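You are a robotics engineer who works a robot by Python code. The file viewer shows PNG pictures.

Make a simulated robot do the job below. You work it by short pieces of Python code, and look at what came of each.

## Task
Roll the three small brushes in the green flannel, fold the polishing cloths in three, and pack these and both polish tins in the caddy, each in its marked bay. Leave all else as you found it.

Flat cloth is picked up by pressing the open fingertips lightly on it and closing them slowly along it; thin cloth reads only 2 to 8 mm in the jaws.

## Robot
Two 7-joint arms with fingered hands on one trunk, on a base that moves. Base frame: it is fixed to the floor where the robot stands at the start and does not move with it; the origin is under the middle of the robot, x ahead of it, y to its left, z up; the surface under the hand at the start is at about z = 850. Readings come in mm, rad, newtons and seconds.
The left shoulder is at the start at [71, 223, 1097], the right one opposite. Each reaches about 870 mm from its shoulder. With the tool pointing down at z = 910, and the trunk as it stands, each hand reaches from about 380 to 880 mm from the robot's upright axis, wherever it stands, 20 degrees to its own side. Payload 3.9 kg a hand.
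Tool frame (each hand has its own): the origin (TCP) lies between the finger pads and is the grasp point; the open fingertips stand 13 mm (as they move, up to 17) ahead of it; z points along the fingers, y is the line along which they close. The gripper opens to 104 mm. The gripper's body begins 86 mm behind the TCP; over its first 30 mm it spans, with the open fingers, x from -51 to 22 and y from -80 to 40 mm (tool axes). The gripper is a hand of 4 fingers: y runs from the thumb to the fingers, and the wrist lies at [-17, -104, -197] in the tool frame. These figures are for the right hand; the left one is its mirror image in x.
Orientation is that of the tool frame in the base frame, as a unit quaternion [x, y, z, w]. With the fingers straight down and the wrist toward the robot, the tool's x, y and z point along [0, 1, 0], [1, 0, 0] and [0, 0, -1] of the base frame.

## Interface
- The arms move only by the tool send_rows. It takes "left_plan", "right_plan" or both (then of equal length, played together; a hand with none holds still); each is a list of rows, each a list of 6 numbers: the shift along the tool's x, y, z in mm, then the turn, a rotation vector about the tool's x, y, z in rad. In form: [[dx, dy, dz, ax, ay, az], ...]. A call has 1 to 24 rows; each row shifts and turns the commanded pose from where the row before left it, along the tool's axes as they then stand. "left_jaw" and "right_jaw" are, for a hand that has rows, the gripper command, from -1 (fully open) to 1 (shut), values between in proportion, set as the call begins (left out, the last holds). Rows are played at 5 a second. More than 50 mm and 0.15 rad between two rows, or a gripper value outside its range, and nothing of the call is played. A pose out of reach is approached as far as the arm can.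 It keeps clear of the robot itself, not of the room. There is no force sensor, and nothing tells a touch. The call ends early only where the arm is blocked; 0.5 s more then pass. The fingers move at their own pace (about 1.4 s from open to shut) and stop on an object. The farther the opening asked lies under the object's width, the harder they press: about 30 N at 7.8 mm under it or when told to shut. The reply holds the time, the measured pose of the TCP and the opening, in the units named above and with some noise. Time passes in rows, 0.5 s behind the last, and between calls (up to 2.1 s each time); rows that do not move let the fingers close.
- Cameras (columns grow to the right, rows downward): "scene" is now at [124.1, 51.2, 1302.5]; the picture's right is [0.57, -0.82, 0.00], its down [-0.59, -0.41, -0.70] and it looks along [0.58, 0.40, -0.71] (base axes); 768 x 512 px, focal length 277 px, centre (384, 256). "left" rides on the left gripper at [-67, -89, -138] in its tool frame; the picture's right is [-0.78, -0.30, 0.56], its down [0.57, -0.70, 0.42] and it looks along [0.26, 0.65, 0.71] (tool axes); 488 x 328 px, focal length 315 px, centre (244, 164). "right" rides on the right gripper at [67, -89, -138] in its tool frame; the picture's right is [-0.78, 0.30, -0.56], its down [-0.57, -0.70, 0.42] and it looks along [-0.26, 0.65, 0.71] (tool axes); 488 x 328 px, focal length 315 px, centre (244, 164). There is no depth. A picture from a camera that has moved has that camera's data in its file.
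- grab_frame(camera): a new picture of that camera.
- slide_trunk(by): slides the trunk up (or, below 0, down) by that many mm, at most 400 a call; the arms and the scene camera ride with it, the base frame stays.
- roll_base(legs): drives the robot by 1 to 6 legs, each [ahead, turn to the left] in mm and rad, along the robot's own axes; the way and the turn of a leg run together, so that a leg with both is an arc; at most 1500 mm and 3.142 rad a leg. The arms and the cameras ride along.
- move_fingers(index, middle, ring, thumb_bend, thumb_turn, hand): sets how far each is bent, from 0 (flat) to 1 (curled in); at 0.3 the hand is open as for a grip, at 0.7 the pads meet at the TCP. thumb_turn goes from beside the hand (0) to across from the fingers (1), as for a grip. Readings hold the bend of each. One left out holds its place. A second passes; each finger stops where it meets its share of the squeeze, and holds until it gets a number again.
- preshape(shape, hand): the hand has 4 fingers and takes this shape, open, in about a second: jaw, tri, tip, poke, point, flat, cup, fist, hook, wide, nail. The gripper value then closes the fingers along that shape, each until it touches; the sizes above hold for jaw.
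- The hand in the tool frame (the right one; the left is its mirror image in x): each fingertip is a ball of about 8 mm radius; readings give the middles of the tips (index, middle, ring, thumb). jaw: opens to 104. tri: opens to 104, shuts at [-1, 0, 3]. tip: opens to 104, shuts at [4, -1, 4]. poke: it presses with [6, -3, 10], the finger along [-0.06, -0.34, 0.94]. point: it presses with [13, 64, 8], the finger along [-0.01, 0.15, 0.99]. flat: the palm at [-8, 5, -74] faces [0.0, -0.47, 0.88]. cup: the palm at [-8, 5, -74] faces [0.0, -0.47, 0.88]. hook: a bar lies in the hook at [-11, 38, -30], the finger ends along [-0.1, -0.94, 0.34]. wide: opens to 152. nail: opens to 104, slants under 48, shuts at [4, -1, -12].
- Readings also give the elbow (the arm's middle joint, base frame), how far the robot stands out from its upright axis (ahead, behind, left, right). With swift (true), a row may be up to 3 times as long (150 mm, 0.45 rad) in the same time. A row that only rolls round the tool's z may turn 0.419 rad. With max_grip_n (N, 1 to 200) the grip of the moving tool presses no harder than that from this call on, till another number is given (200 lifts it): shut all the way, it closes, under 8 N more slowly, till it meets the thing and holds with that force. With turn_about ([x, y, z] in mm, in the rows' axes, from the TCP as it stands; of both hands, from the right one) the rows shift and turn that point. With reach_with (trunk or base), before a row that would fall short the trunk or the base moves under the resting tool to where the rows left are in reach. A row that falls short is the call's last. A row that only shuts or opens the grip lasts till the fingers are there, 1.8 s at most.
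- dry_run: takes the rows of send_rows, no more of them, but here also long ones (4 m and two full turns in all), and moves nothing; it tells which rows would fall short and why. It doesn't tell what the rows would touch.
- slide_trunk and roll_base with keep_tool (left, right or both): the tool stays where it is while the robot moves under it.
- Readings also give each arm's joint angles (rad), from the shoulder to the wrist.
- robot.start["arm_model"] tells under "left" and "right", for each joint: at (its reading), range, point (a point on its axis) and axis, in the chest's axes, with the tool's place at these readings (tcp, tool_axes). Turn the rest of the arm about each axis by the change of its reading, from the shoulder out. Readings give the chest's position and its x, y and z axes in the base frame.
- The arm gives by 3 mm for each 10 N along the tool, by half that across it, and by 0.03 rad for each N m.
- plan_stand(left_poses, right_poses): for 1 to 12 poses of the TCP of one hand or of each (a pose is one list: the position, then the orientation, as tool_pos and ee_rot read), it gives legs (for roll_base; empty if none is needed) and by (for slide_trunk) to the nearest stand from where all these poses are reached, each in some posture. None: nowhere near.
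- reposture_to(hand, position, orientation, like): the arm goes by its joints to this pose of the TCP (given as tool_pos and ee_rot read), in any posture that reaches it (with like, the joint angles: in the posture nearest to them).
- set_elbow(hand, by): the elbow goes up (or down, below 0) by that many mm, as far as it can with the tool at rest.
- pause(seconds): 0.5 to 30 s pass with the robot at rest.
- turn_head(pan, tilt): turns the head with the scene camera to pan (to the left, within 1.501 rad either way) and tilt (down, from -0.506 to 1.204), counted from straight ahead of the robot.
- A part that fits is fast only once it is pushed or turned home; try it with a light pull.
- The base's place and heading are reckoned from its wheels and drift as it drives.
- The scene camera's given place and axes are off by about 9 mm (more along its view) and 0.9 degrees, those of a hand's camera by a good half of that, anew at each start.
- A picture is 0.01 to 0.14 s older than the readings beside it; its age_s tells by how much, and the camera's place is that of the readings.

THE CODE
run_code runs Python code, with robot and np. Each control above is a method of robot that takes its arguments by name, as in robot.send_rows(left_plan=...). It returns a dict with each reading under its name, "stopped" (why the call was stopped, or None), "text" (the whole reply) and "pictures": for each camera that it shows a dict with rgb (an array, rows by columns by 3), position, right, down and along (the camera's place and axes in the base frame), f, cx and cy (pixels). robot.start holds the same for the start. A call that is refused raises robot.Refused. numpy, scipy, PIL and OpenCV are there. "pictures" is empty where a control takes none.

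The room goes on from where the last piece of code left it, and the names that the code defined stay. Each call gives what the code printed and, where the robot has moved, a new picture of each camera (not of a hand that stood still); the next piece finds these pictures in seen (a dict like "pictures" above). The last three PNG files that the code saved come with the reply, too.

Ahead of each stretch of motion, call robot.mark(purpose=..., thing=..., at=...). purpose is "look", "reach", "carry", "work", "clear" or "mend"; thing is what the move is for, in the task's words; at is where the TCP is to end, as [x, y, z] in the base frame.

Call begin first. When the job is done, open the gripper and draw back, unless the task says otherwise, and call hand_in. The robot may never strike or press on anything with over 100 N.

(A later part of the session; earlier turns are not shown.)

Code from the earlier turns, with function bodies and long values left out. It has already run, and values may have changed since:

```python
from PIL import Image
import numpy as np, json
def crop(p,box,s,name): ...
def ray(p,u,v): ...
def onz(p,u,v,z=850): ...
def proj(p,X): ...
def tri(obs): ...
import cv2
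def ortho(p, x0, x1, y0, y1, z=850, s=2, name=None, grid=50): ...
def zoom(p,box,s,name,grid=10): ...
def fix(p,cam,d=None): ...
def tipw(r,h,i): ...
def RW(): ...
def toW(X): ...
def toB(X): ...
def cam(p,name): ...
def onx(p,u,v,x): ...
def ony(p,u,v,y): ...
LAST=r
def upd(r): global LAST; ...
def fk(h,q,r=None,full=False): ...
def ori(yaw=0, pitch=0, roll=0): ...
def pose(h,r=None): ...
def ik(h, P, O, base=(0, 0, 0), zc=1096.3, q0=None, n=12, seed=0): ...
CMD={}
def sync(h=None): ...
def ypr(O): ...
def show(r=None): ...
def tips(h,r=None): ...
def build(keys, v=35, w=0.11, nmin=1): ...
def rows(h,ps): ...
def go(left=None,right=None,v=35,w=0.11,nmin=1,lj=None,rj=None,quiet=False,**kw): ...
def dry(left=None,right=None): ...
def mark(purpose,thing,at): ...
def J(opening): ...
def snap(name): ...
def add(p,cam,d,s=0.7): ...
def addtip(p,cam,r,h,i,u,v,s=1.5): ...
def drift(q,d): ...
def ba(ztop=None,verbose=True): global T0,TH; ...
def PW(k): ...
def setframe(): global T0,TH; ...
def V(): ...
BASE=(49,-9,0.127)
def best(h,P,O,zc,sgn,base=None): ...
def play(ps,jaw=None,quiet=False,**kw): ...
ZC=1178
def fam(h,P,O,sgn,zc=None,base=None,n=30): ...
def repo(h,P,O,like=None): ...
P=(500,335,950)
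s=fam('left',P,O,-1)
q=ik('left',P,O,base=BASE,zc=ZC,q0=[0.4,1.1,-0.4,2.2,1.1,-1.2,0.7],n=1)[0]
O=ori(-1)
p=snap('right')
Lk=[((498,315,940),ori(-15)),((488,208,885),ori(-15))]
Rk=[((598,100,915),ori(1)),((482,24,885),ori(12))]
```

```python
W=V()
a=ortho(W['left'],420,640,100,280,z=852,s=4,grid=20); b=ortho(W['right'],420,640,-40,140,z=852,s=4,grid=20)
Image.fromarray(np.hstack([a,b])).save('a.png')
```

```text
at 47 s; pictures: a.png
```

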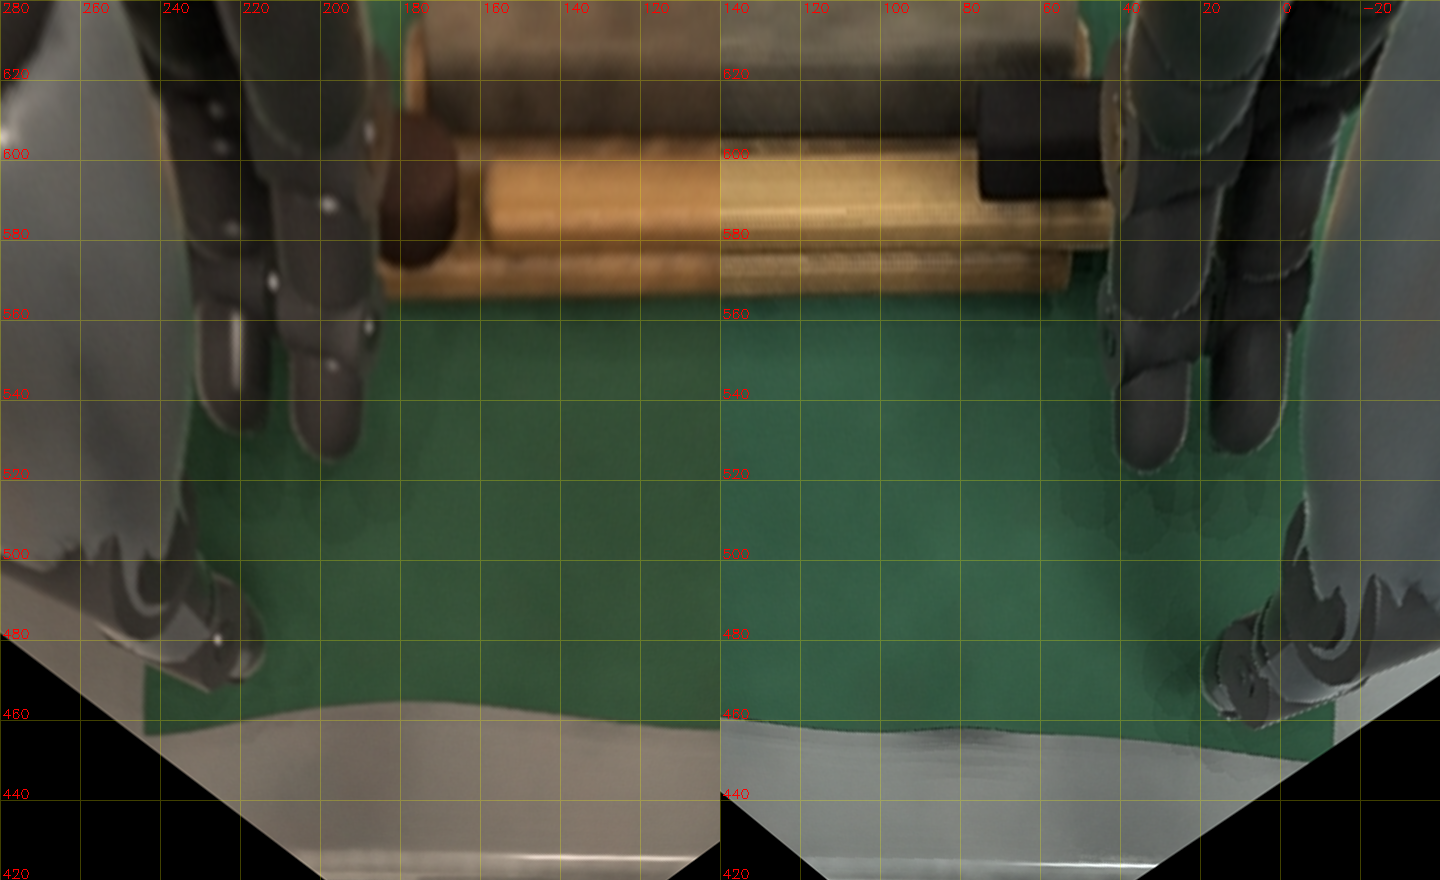

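```python
mark('reach','green flannel',(484,24,863))
OL=ori(-15);OR=ori(12)
go([((491,208,867),OL)],[((483,23,866),OR)],v=9); print(tips('left').round(1),tips('right').round(1))
go([((491,208,863),OL)],[((483,23,862),OR)],v=4); print(tips('left').round(1),tips('right').round(1))
```

```text
left [490.1 208.4 866. ] ypr [-14.9  -0.2  -0.2] err [-0.9  0.4 -1. ] open 34.7 jaw bend [0.58, 0.57, 0.57, 0.57, 1.0] 
    q [ 0.18  1.07 -0.65  2.38  0.51 -1.14  0.74] elb [ 125.  471. 1027.]
right [483.6  24.4 867. ] ypr [11.9 -0.   0.3] err [0.6 1.4 1. ] open 37.0 jaw bend [0.56, 0.56, 0.56, 0.55, 1.0] 
    q [ 1.34  0.93 -1.48  2.16 -2.4   1.3  -1.52] elb [ 428. -334. 1180.]
t 48.1 base [49. -9.] 0.127 chest z 1177.4
[[511.5 193.8 861.7]
 [517.1 213.  862.4]
 [523.  233.1 865.1]
 [464.9 214.9 863.1]] [[507.5  38.7 862.9]
 [511.9  18.6 862.8]
 [515.2  -2.4 866.8]
 [456.9  18.8 864.1]]
left [490.7 206.5 862.2] ypr [-14.9  -0.   -0.2] err [-0.3 -1.5 -0.8] open 34.7 jaw bend [0.58, 0.57, 0.57, 0.57, 1.0] 
    q [ 0.18  1.06 -0.65  2.38  0.5  -1.14  0.74] elb [ 125.  474. 1028.]
right [483.9  24.6 863.4] ypr [11.9  0.1  0.2] err [0.9 1.6 1.4] open 37.0 jaw bend [0.56, 0.56, 0.56, 0.55, 1.0] 
    q [ 1.34  0.92 -1.48  2.16 -2.41  1.3  -1.52] elb [ 431. -333. 1184.]
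t 48.8 base [49. -9.] 0.127 chest z 1177.4
[[512.1 191.9 857.9]
 [517.7 211.1 858.7]
 [523.6 231.3 861.4]
 [465.5 213.  859.2]] [[507.8  38.9 859.4]
 [512.2  18.8 859.3]
 [515.5  -2.2 863.3]
 [457.2  19.  860.4]]
at 49 s; pictures: scene, right, left
```

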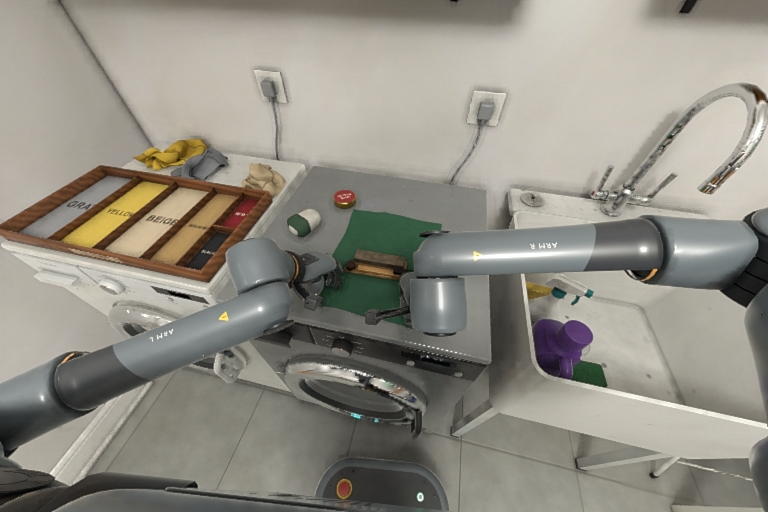

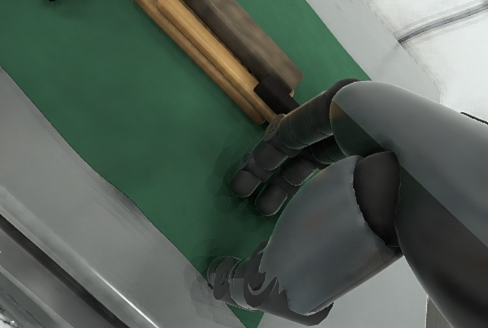

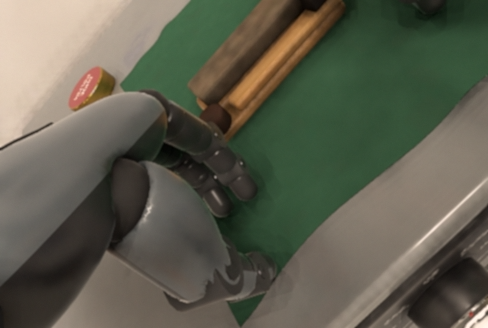

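```python
go([((491,208,861),OL)],[((483,23,859),OR)],v=4); print(tips('left').round(1),tips('right').round(1)); print(LAST['left_fingertips'],LAST['right_fingertips'])
```

```text
left [490.6 206.5 862. ] ypr [-14.9  -0.1  -0.1] err [-0.4 -1.5  1. ] open 35.0 jaw bend [0.58, 0.57, 0.57, 0.56, 1.0] 
    q [ 0.18  1.06 -0.65  2.37  0.5  -1.14  0.74] elb [ 124.  471. 1029.]
right [484.9  23.9 862.7] ypr [11.9  0.3  0.3] err [1.9 0.9 3.7] open 37.3 jaw bend [0.56, 0.56, 0.56, 0.55, 1.0] 
    q [ 1.34  0.92 -1.48  2.16 -2.42  1.3  -1.52] elb [ 429. -334. 1182.]
t 49.4 base [49. -9.] 0.127 chest z 1177.9
[[512.  191.9 857.7]
 [517.6 211.1 858.4]
 [523.5 231.3 861.2]
 [465.3 213.  859. ]] [[508.8  38.2 858.8]
 [513.2  18.1 858.7]
 [516.5  -2.9 862.7]
 [458.2  18.3 859.6]]
[[-8.6, 24.4, 4.3], [11.4, 24.9, 3.5], [32.4, 25.4, 0.7], [-0.2, -26.1, 3.0]] [[9.1, 26.3, 4.1], [-11.5, 26.5, 4.1], [-32.7, 25.4, 0.0], [0.0, -27.3, 2.9]]
at 49 s; pictures: scene
```

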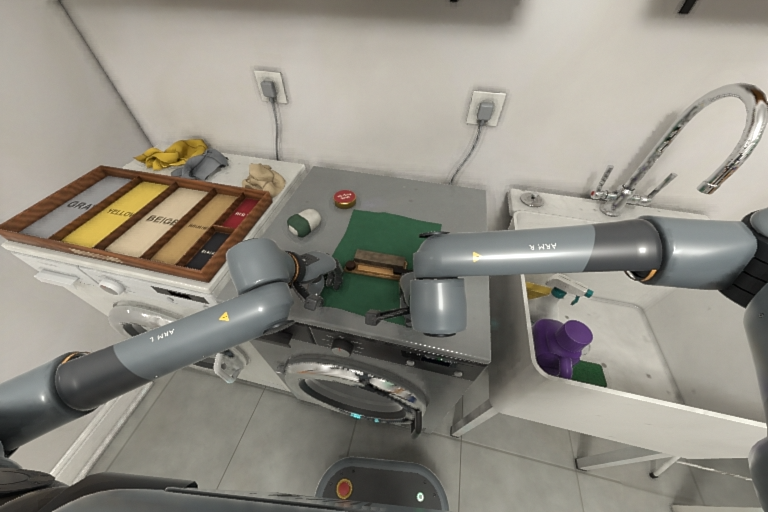

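```python
def along(h,d,dz=0): P,O=CMD[h]; v=O.apply([0,1,0]); v[2]=0; return (P+v/np.linalg.norm(v)*d+[0,0,dz],O)
go([along('left',12)],[along('right',12)],v=3,lj=1,rj=1,max_grip_n=7.5)
print(tips('left').round(1),tips('right').round(1))
```

```text
left [501.5 206.  863.5] ypr [-14.9  -0.1  -0.1] err [-1.1  1.1  2.5] open 2.5 jaw bend [0.7, 0.7, 0.71, 0.67, 1.0] 
    q [ 0.22  1.04 -0.67  2.34  0.51 -1.15  0.73] elb [ 138.  467. 1026.]
right [495.6  26.2 862.3] ypr [11.8 -0.1  0.5] err [0.9 0.7 3.3] open 5.0 jaw bend [0.68, 0.7, 0.7, 0.67, 1.0] 
    q [ 1.34  0.92 -1.48  2.12 -2.4   1.27 -1.55] elb [ 433. -330. 1183.]
t 50.9 base [49. -9.] 0.127 chest z 1176.2
[[508.  196.  860.2]
 [510.3 215.  859.9]
 [511.2 234.8 862.2]
 [488.7 209.5 860.7]] [[504.3  35.7 858.3]
 [504.4  16.5 858.6]
 [507.5  -2.  861.9]
 [482.7  23.1 859.3]]
at 51 s; pictures: scene, right, left
```

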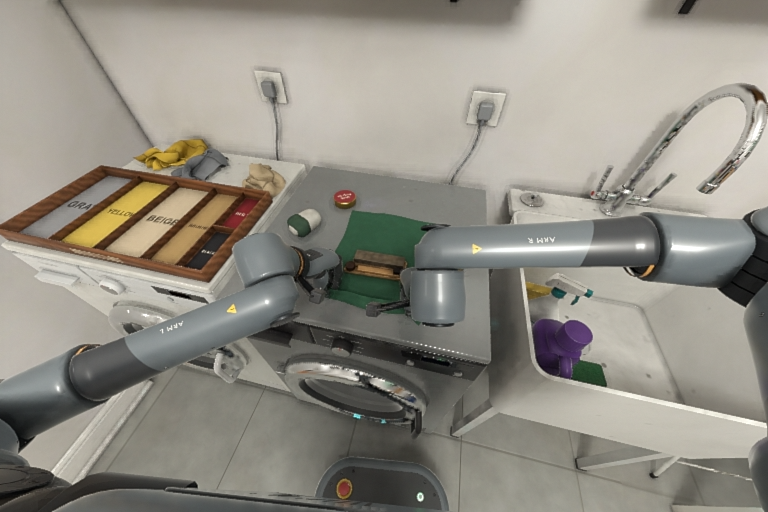

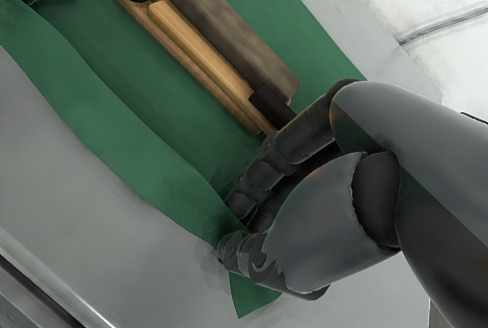

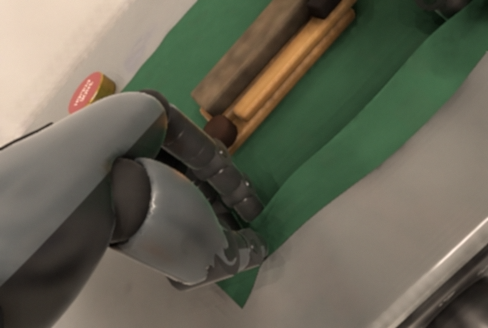

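```python
mark('work','green flannel',(606,26,892))
def both(lst,yl,yr,yawl=-15,yawr=12,dxl=0):
    return [((x+dxl,yl,z),ori(yawl,p)) for x,z,p in lst],[((x,yr,z),ori(yawr,p)) for x,z,p in lst]
Lk,Rk=both([(508,888,0),(535,910,-7),(570,916,-15),(596,905,-22),(606,893,-25)],208,24,dxl=2)
dry(Lk,Rk)
go(Lk,Rk,v=12,max_grip_n=15)
print(tips('left').round(1),tips('right').round(1))
```

```text
every row is in reach
left [607.9 205.1 891.8] ypr [-14.9 -25.1  -0.1] err [-0.1 -2.9 -1.2] open 0.0 jaw bend [0.69, 0.71, 0.72, 0.7, 1.0] 
    q [ 0.85  0.75 -0.78  1.7   1.03 -1.57  0.51] elb [ 299.  400. 1061.]
right [606.   26.5 894.3] ypr [ 11.9 -24.7   0.2] err [-0.   2.5  1.3] open 0.1 jaw bend [0.7, 0.71, 0.72, 0.7, 1.0] 
    q [ 1.38  0.78 -1.38  1.39 -1.72  1.26 -2.31] elb [ 447. -294. 1180.]
t 54.3 base [49. -9.] 0.127 chest z 1176.4
[[608.9 197.5 884.6]
 [611.4 215.2 885.6]
 [615.3 232.7 890.9]
 [599.6 208.2 891.3]] [[606.1  34.6 887.5]
 [608.1  15.7 889.6]
 [613.3  -1.7 893.1]
 [597.1  25.  894.9]]
at 54 s; pictures: scene, right, left
```

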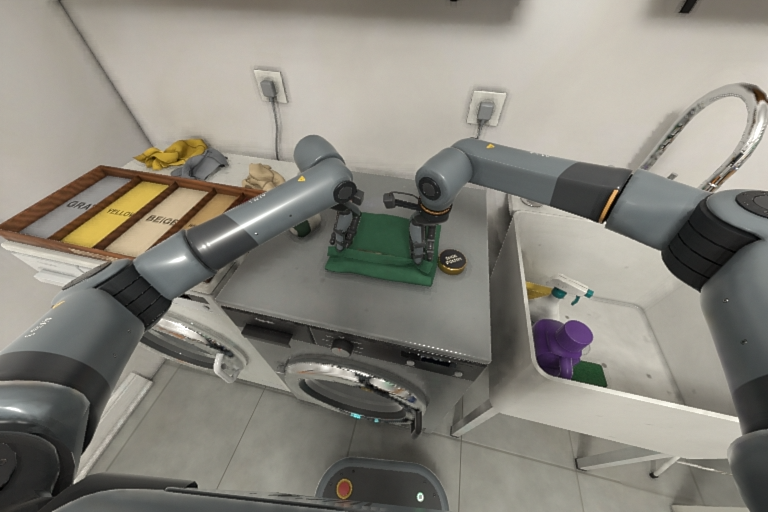

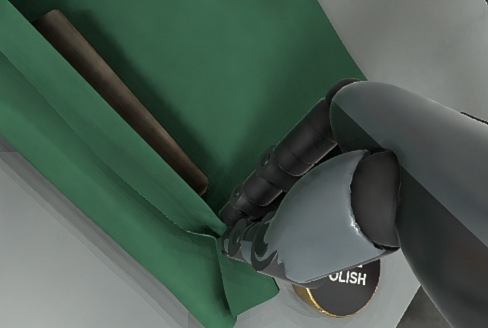

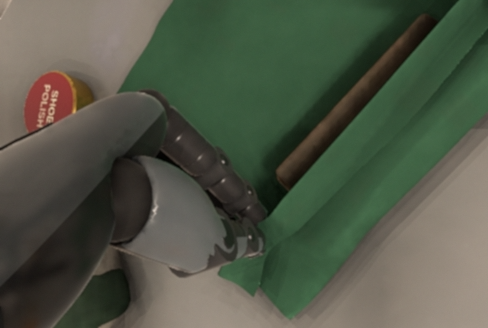

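```python
W=V()
a=ortho(W['left'],500,680,80,280,z=865,s=4,grid=20); b=ortho(W['right'],500,680,-50,150,z=865,s=4,grid=20)
Image.fromarray(np.hstack([a,b])).save('a.png')
zoom(W['scene'],(310,200,460,300),9,'b.png')
print(W['left']['position'],W['right']['position'],W['scene']['position'])
```

```text
[ 569.25781542  145.88621384 1062.78148661] [ 575.06327983   86.43376243 1054.1872081 ] [ 182.33044379   20.85936237 1380.36307553]
at 54 s; pictures: a.png, b.png
```

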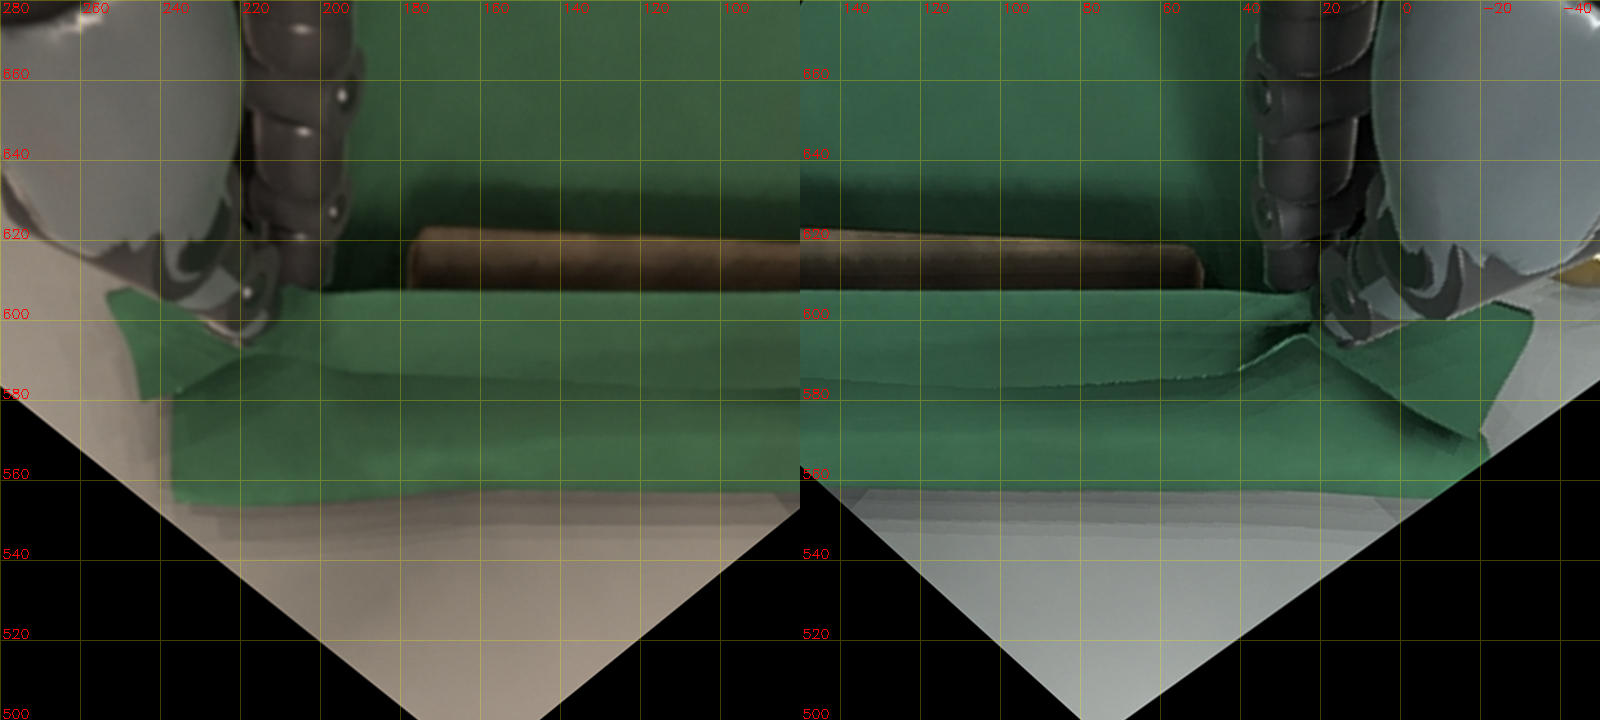

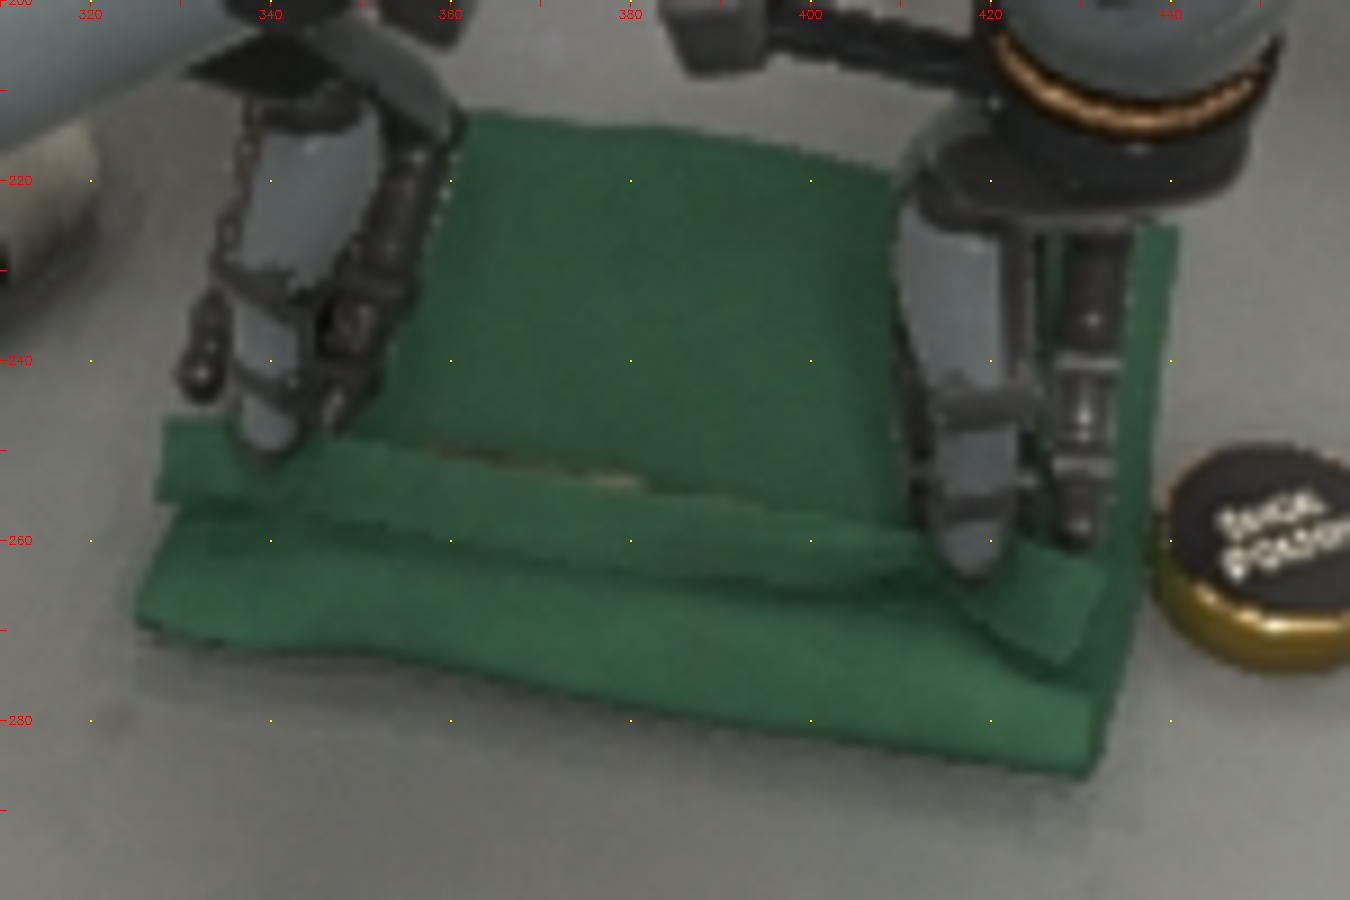

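```python
Lk,Rk=both([(621,887,-15)],209,23,dxl=2)
go(Lk,Rk,v=6)
mark('clear','green flannel',(640,24,930))
go([CMD['left']],[CMD['right']],lj=J(26),rj=J(26),quiet=True)
Lk,Rk=both([(626,912,-10),(660,935,0)],209,23,dxl=2)
go(Lk,Rk,v=[12,22],lj=J(36),rj=J(36))
W=V=None
def V(): return {k:cam(seen[k],k) for k in seen}
S=snap('scene'); zoom(S,(310,200,460,300),9,'b.png')
```

```text
left [622.9 207.5 887.5] ypr [-15.  -15.   -0.2] err [-0.1 -1.5  0.5] open 0.0 jaw bend [0.7, 0.71, 0.72, 0.7, 1.0] 
    q [ 0.76  0.79 -0.76  1.78  0.92 -1.41  0.52] elb [ 279.  415. 1050.]
right [621.6  26.  889.7] ypr [ 11.6 -15.2   0.2] err [0.6 3.  2.7] open 0.1 jaw bend [0.7, 0.71, 0.72, 0.7, 1.0] 
    q [ 1.38  0.83 -1.4   1.5  -1.88  1.15 -2.19] elb [ 440. -307. 1186.]
t 57.7 base [49. -9.] 0.127 chest z 1176.4
left [663.1 209.1 934.7] ypr [-14.9  -0.2   0.1] err [ 1.1  0.1 -0.3] open 36.3 jaw bend [0.56, 0.56, 0.56, 0.56, 1.0] 
    q [ 0.74  0.83 -0.7   1.84  0.81 -1.23  0.54] elb [ 268.  421. 1053.]
right [659.5  23.2 935.2] ypr [11.8  0.   0.2] err [-0.5  0.2  0.2] open 34.6 jaw bend [0.56, 0.56, 0.56, 0.58, 1.0] 
    q [ 1.44  0.92 -1.38  1.62 -2.08  1.07 -2.05] elb [ 435. -324. 1211.]
t 60.6 base [49. -9.] 0.127 chest z 1176.8
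at 61 s; pictures: scene, right, left, b.png
```

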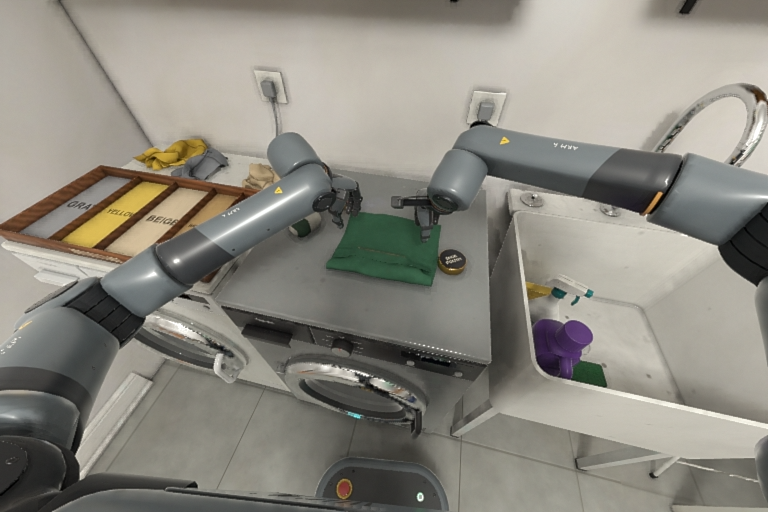

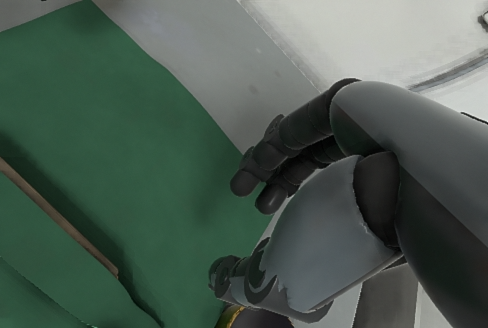

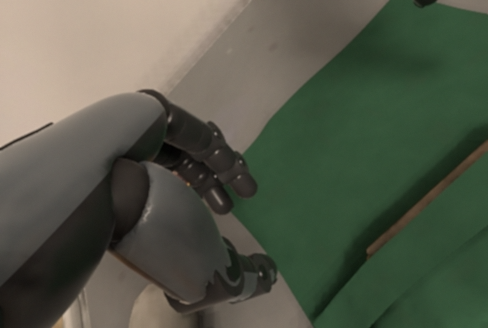

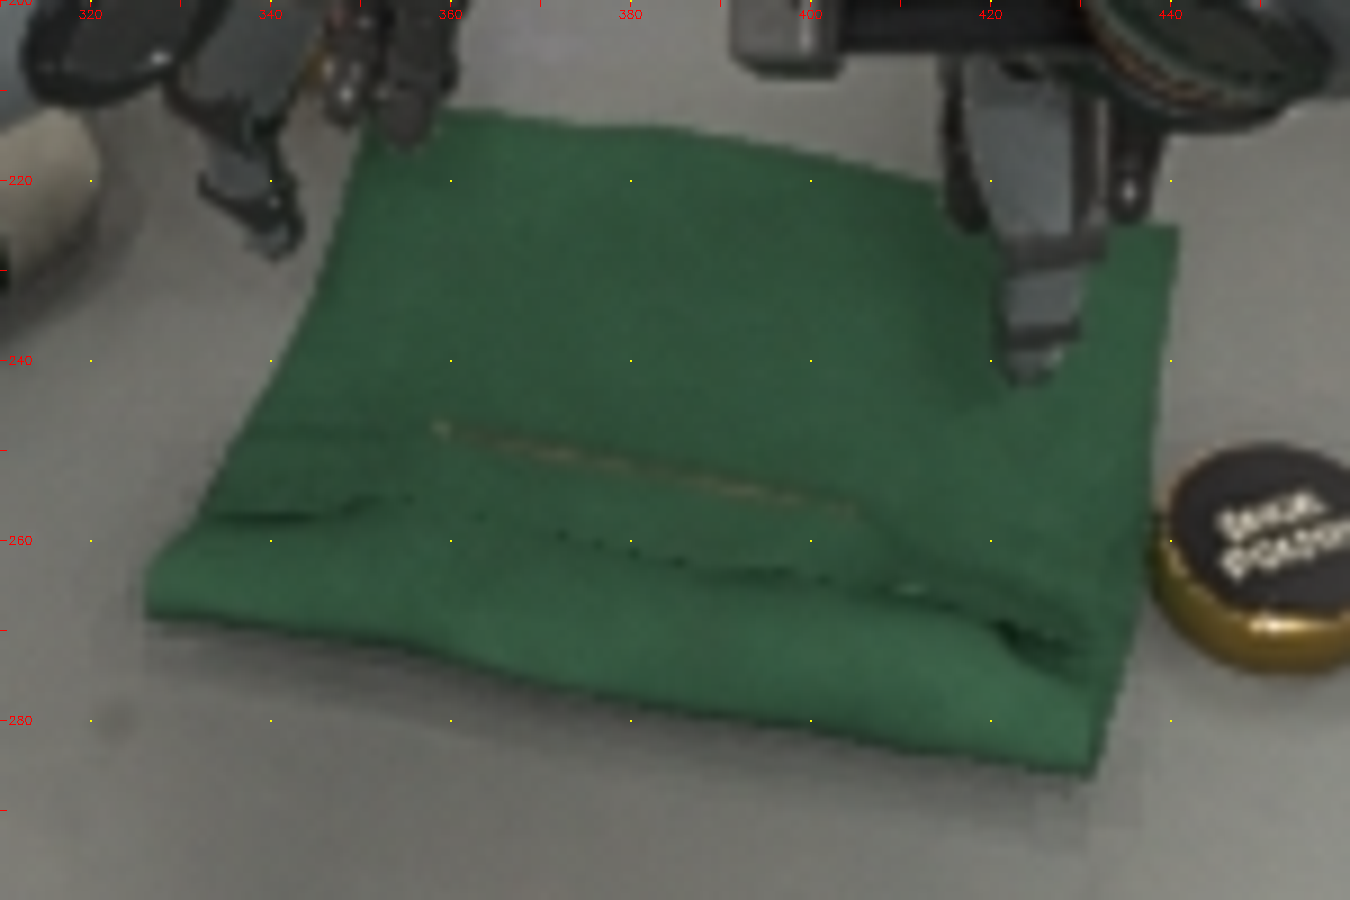

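```python
W=V()
a=ortho(W['left'],540,820,80,280,z=880,s=3.5,grid=20); b=ortho(W['right'],540,820,-50,150,z=880,s=3.5,grid=20)
Image.fromarray(np.hstack([a,b])).save('a.png')
def enh(im,g=2.2):
    im=im.astype(float); m=cv2.GaussianBlur(im,(0,0),25); return np.clip((im-m)*g+m*1.3,0,255).astype(np.uint8)
Image.fromarray(np.hstack([enh(zoom(W['left'],(280,120,488,328),4,None)),enh(zoom(W['right'],(0,120,208,328),4,None))])).save('b.png')
```

```text
at 61 s; pictures: a.png, b.png
```

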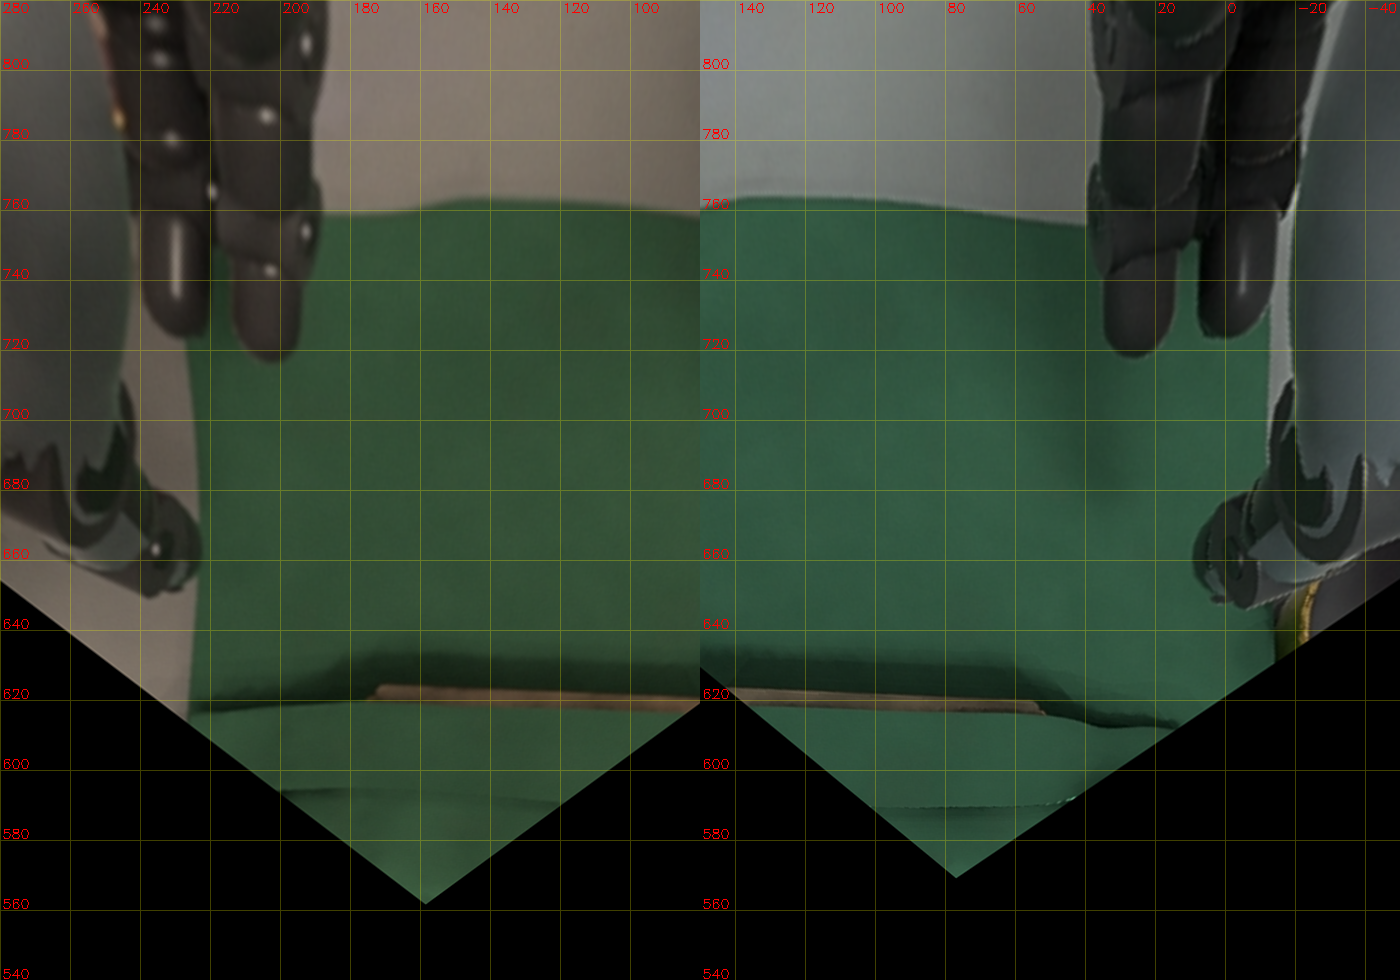

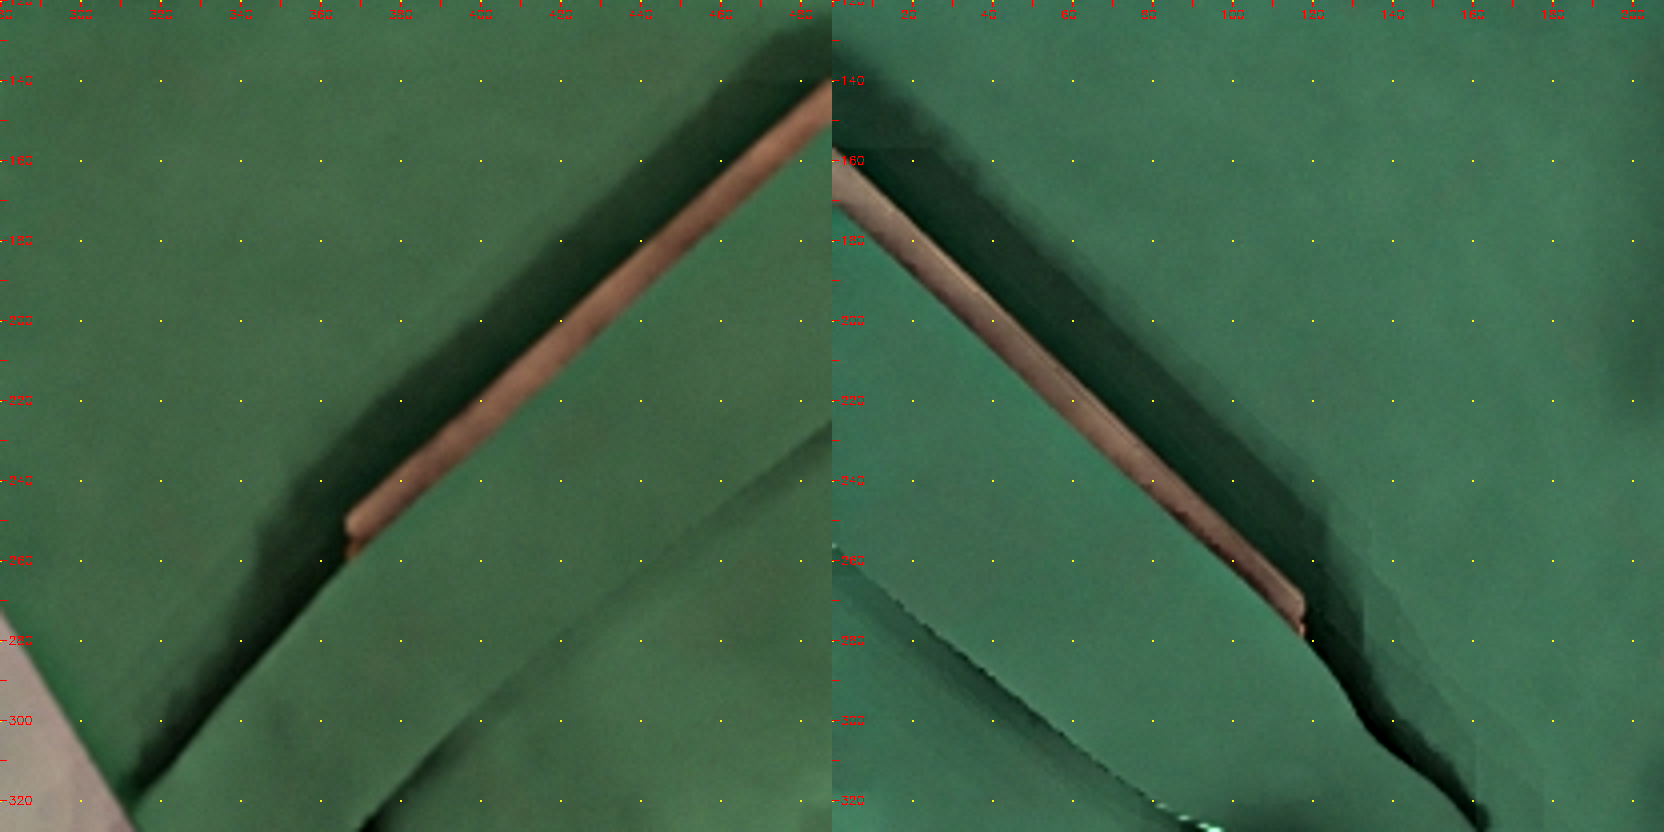

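```python
def xz(p,u,v):
    o,d=ray(p,u,v); return o,d
def line_tri(pa,ua,va,pb,pts):
    # point on ray a whose picture in b lies on the polyline pts
    o,d=ray(pa,ua,va); best=None; pts=np.array(pts,float)
    for t in np.arange(50,1200,0.25):
        X=o+d*t; q=proj(pb,X)
        for a,b in zip(pts[:-1],pts[1:]):
            s=np.clip((q-a)@(b-a)/((b-a)@(b-a)),0,1); e=np.linalg.norm(a+s*(b-a)-q)
            if best is None or e<best[0]: best=(e,X)
    return best[1].round(1),round(best[0],2)
edgeS=[(372,259.4),(381,261.7),(390,263),(399,263.8),(411,265.3)]
for u,v in [(2,258),(40,289),(80,320)]: print(line_tri(W['right'],u,v,S,edgeS))
edgeS2=[(332,257),(345,257.2),(352,255.2),(356,255.4),(372,259.4),(381,261.7)]
for u,v in [(374,326),(410,289),(450,255),(486,226)]: print(line_tri(W['left'],u,v,S,edgeS2))
print('buff far top', line_tri(W['right'],50,205,S,[(358,247),(405,256.5)]))
```

```text
(array([589.2, 100.1, 882.8]), np.float64(0.02))
(array([589. ,  77.1, 884.7]), np.float64(0.01))
(array([589.3,  52.8, 886.8]), np.float64(0.0))
(array([595.6, 200.4, 867.6]), np.float64(0.02))
(array([593.3, 170.3, 884.5]), np.float64(0.02))
(array([592.2, 143.3, 883.3]), np.float64(0.02))
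(array([590.7, 120.4, 882.4]), np.float64(0.0))
buff far top (array([621.9, 106.5, 880.1]), np.float64(0.01))
at 61 s; pictures: none, as the robot has not moved
```

```python
mark('mend','green flannel',(590,131,886))
O=ori(-3.5,0,3); off=O.apply([-11.5,59.9,3.8])
def ball(x,z,y=120): return (np.array([x,y,z])-off,O)
OLf=ori(-45)
Lk=[((720,235,935),ori(-30)),((755,235,925),ori(-42)),((762,228,915),OLf)]
Rk=[((610,40,935),ori(6)),ball(570,915,112),ball(574,894)]
dry(Lk,Rk+[])
go(Lk,Rk,v=[30,32,14],rj=-1)
print(tips('right').round(1))
go(right=[ball(577,886),ball(584,887)],v=5); print(tips('right').round(1))
p1=snap('right')
go(right=[ball(589,895.5),ball(596,904)],v=5); print(tips('right').round(1))
p2=snap('right')
Image.fromarray(np.hstack([enh(zoom(p1,(100,20,340,260),3,None)),enh(zoom(p2,(100,20,340,260),3,None))])).save('a.png')
```

```text
every row is in reach
left [764.1 227.4 914.5] ypr [-45.1   0.   -0.2] err [ 2.1 -0.6 -0.5] open 36.3 jaw bend [0.56, 0.56, 0.56, 0.56, 1.0] 
    q [ 1.06  0.59 -0.7   1.06  1.34 -1.13 -0.48] elb [ 351.  354. 1096.]
right [516.8 135.  898.6] ypr [-3.3  0.1  3. ] err [1.9 0.1 0.2] open 100.8 jaw bend [0.32, 0.3, 0.3, 0.32, 0.97] 
    q [ 1.48  0.52 -1.42  1.76 -2.27  1.49 -1.33] elb [ 455. -216. 1185.]
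t 63.1 base [49. -9.] 0.127 chest z 1176.8
[[572.4 143.9 895.4]
 [574.4 120.5 894.6]
 [574.3  96.5 895.3]
 [456.8 138.  897.5]]
left [761.8 228.2 915. ] ypr [-45.1   0.   -0.2] err [-0.2  0.2  0. ] open 36.3 jaw bend [0.56, 0.56, 0.56, 0.56, 1.0] 
    q [ 1.06  0.6  -0.7   1.06  1.33 -1.13 -0.48] elb [ 349.  352. 1093.]
right [526.9 133.5 892.3] ypr [-3.5  0.   3. ] err [ 2.  -1.4  0.9] open 100.8 jaw bend [0.32, 0.3, 0.3, 0.32, 0.97] 
    q [ 1.47  0.52 -1.43  1.73 -2.28  1.46 -1.35] elb [ 458. -216. 1182.]
t 64.5 base [49. -9.] 0.127 chest z 1176.8
[[582.6 142.2 889.1]
 [584.5 118.9 888.3]
 [584.3  94.9 889. ]
 [466.9 136.7 891.2]]
left [761.8 228.  915.1] ypr [-45.1   0.   -0.2] err [-0.2  0.   0.1] open 36.3 jaw bend [0.56, 0.56, 0.56, 0.56, 1.0] 
    q [ 1.06  0.6  -0.7   1.06  1.33 -1.13 -0.48] elb [ 349.  352. 1093.]
right [538.6 136.  909.9] ypr [-3.3  0.1  3. ] err [1.7 1.1 1.5] open 100.8 jaw bend [0.32, 0.3, 0.3, 0.32, 0.97] 
    q [ 1.49  0.54 -1.41  1.71 -2.24  1.46 -1.39] elb [ 459. -219. 1190.]
t 66.2 base [49. -9.] 0.127 chest z 1176.8
[[594.2 144.9 906.7]
 [596.1 121.6 905.9]
 [596.1  97.6 906.6]
 [478.6 139.1 908.8]]
at 66 s; pictures: scene, right, left, a.png
```

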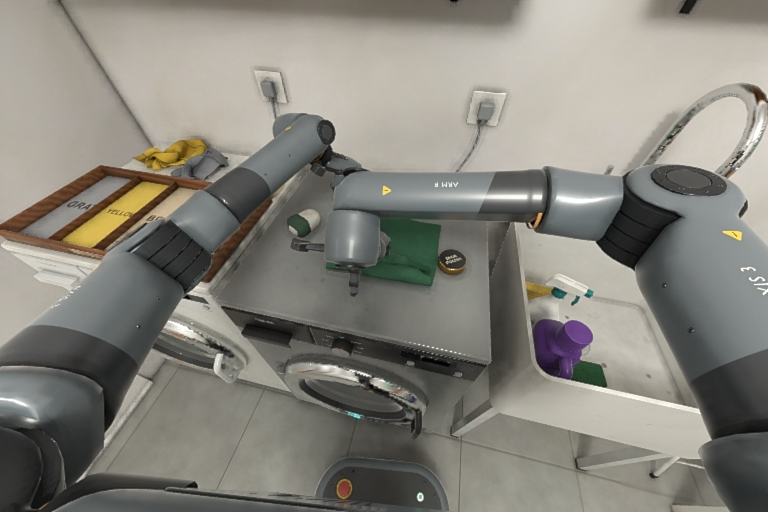

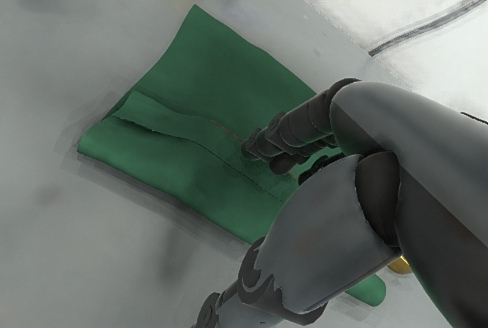

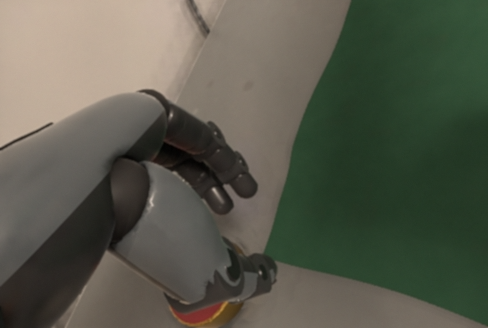

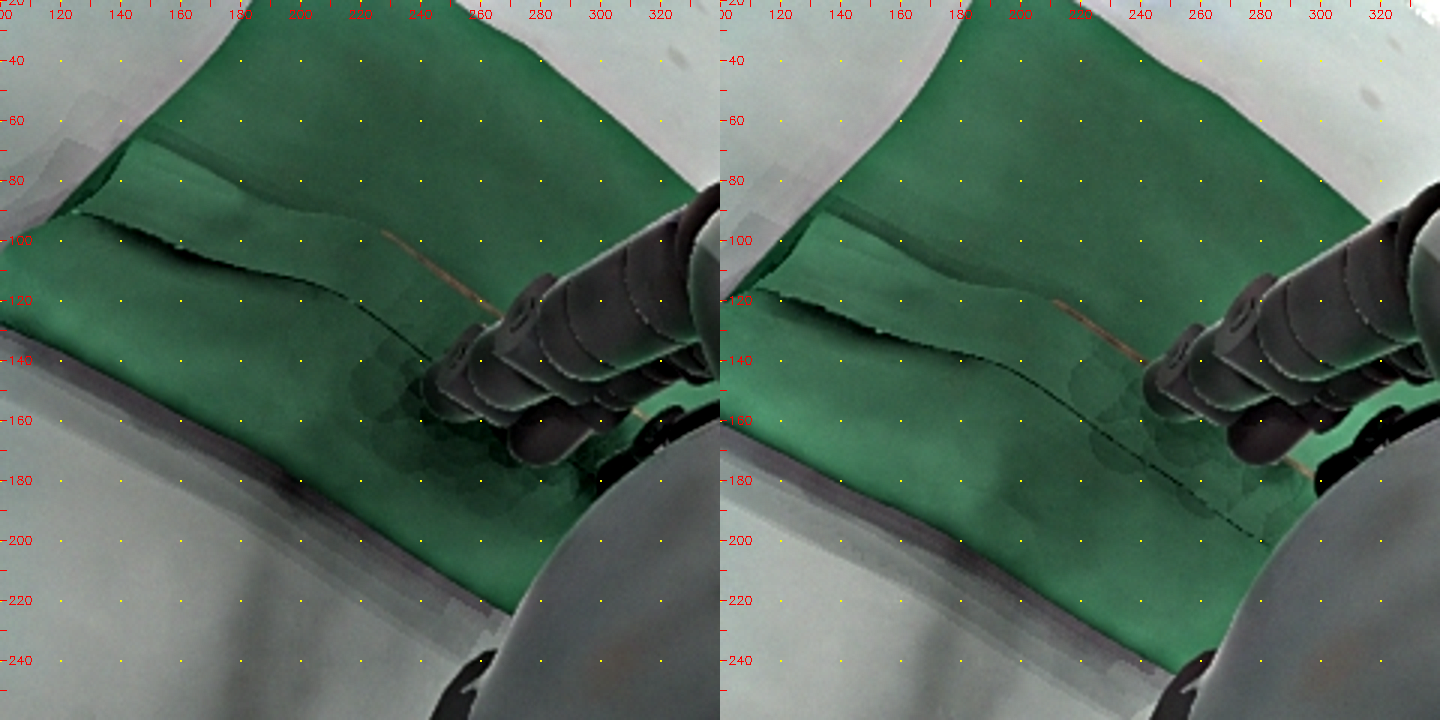

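```python
edgeS2=[(329,257),(345,257.2),(352,255.2),(356,255.4),(372,259.4),(381,261.7)]
for u,v in [(112.5,116.5),(135,123),(152,130),(172,135.5),(192,139.5),(215,154)]: print(line_tri(p2,u,v,S,edgeS2))
print('corner',tri([(p2,112.5,116.5),(p1,124,90.5),(S,332,257)]))
print('U end',tri([(p2,133,90),(p1,145,66),(S,337.5,247.5)]))
Image.fromarray(enh(zoom(p2,(60,60,260,220),7,None))).save('a.png')
Image.fromarray(enh(zoom(S,(318,235,378,280),20,None))).save('b.png')
```

```text
(array([598.3, 231.6, 857.1]), np.float64(0.0))
(array([617.3, 218.6, 838.5]), np.float64(0.0))
(array([614.6, 204.8, 845.4]), np.float64(0.0))
(array([606.6, 190.3, 862.5]), np.float64(0.0))
(array([614.3, 175.8, 861.3]), np.float64(0.47))
(array([581.3, 164. , 900.6]), np.float64(0.4))
corner (array([596.82276591, 232.89467654, 858.29791679]), [array([-2.4, -0.7]), array([2.3, 0.4]), array([0.1, 0.1])])
U end (array([641.57221707, 235.17278586, 844.40278027]), [array([-0.9, -1.6]), array([1.3, 0.7]), array([-0. ,  0.3])])
at 66 s; pictures: a.png, b.png
```

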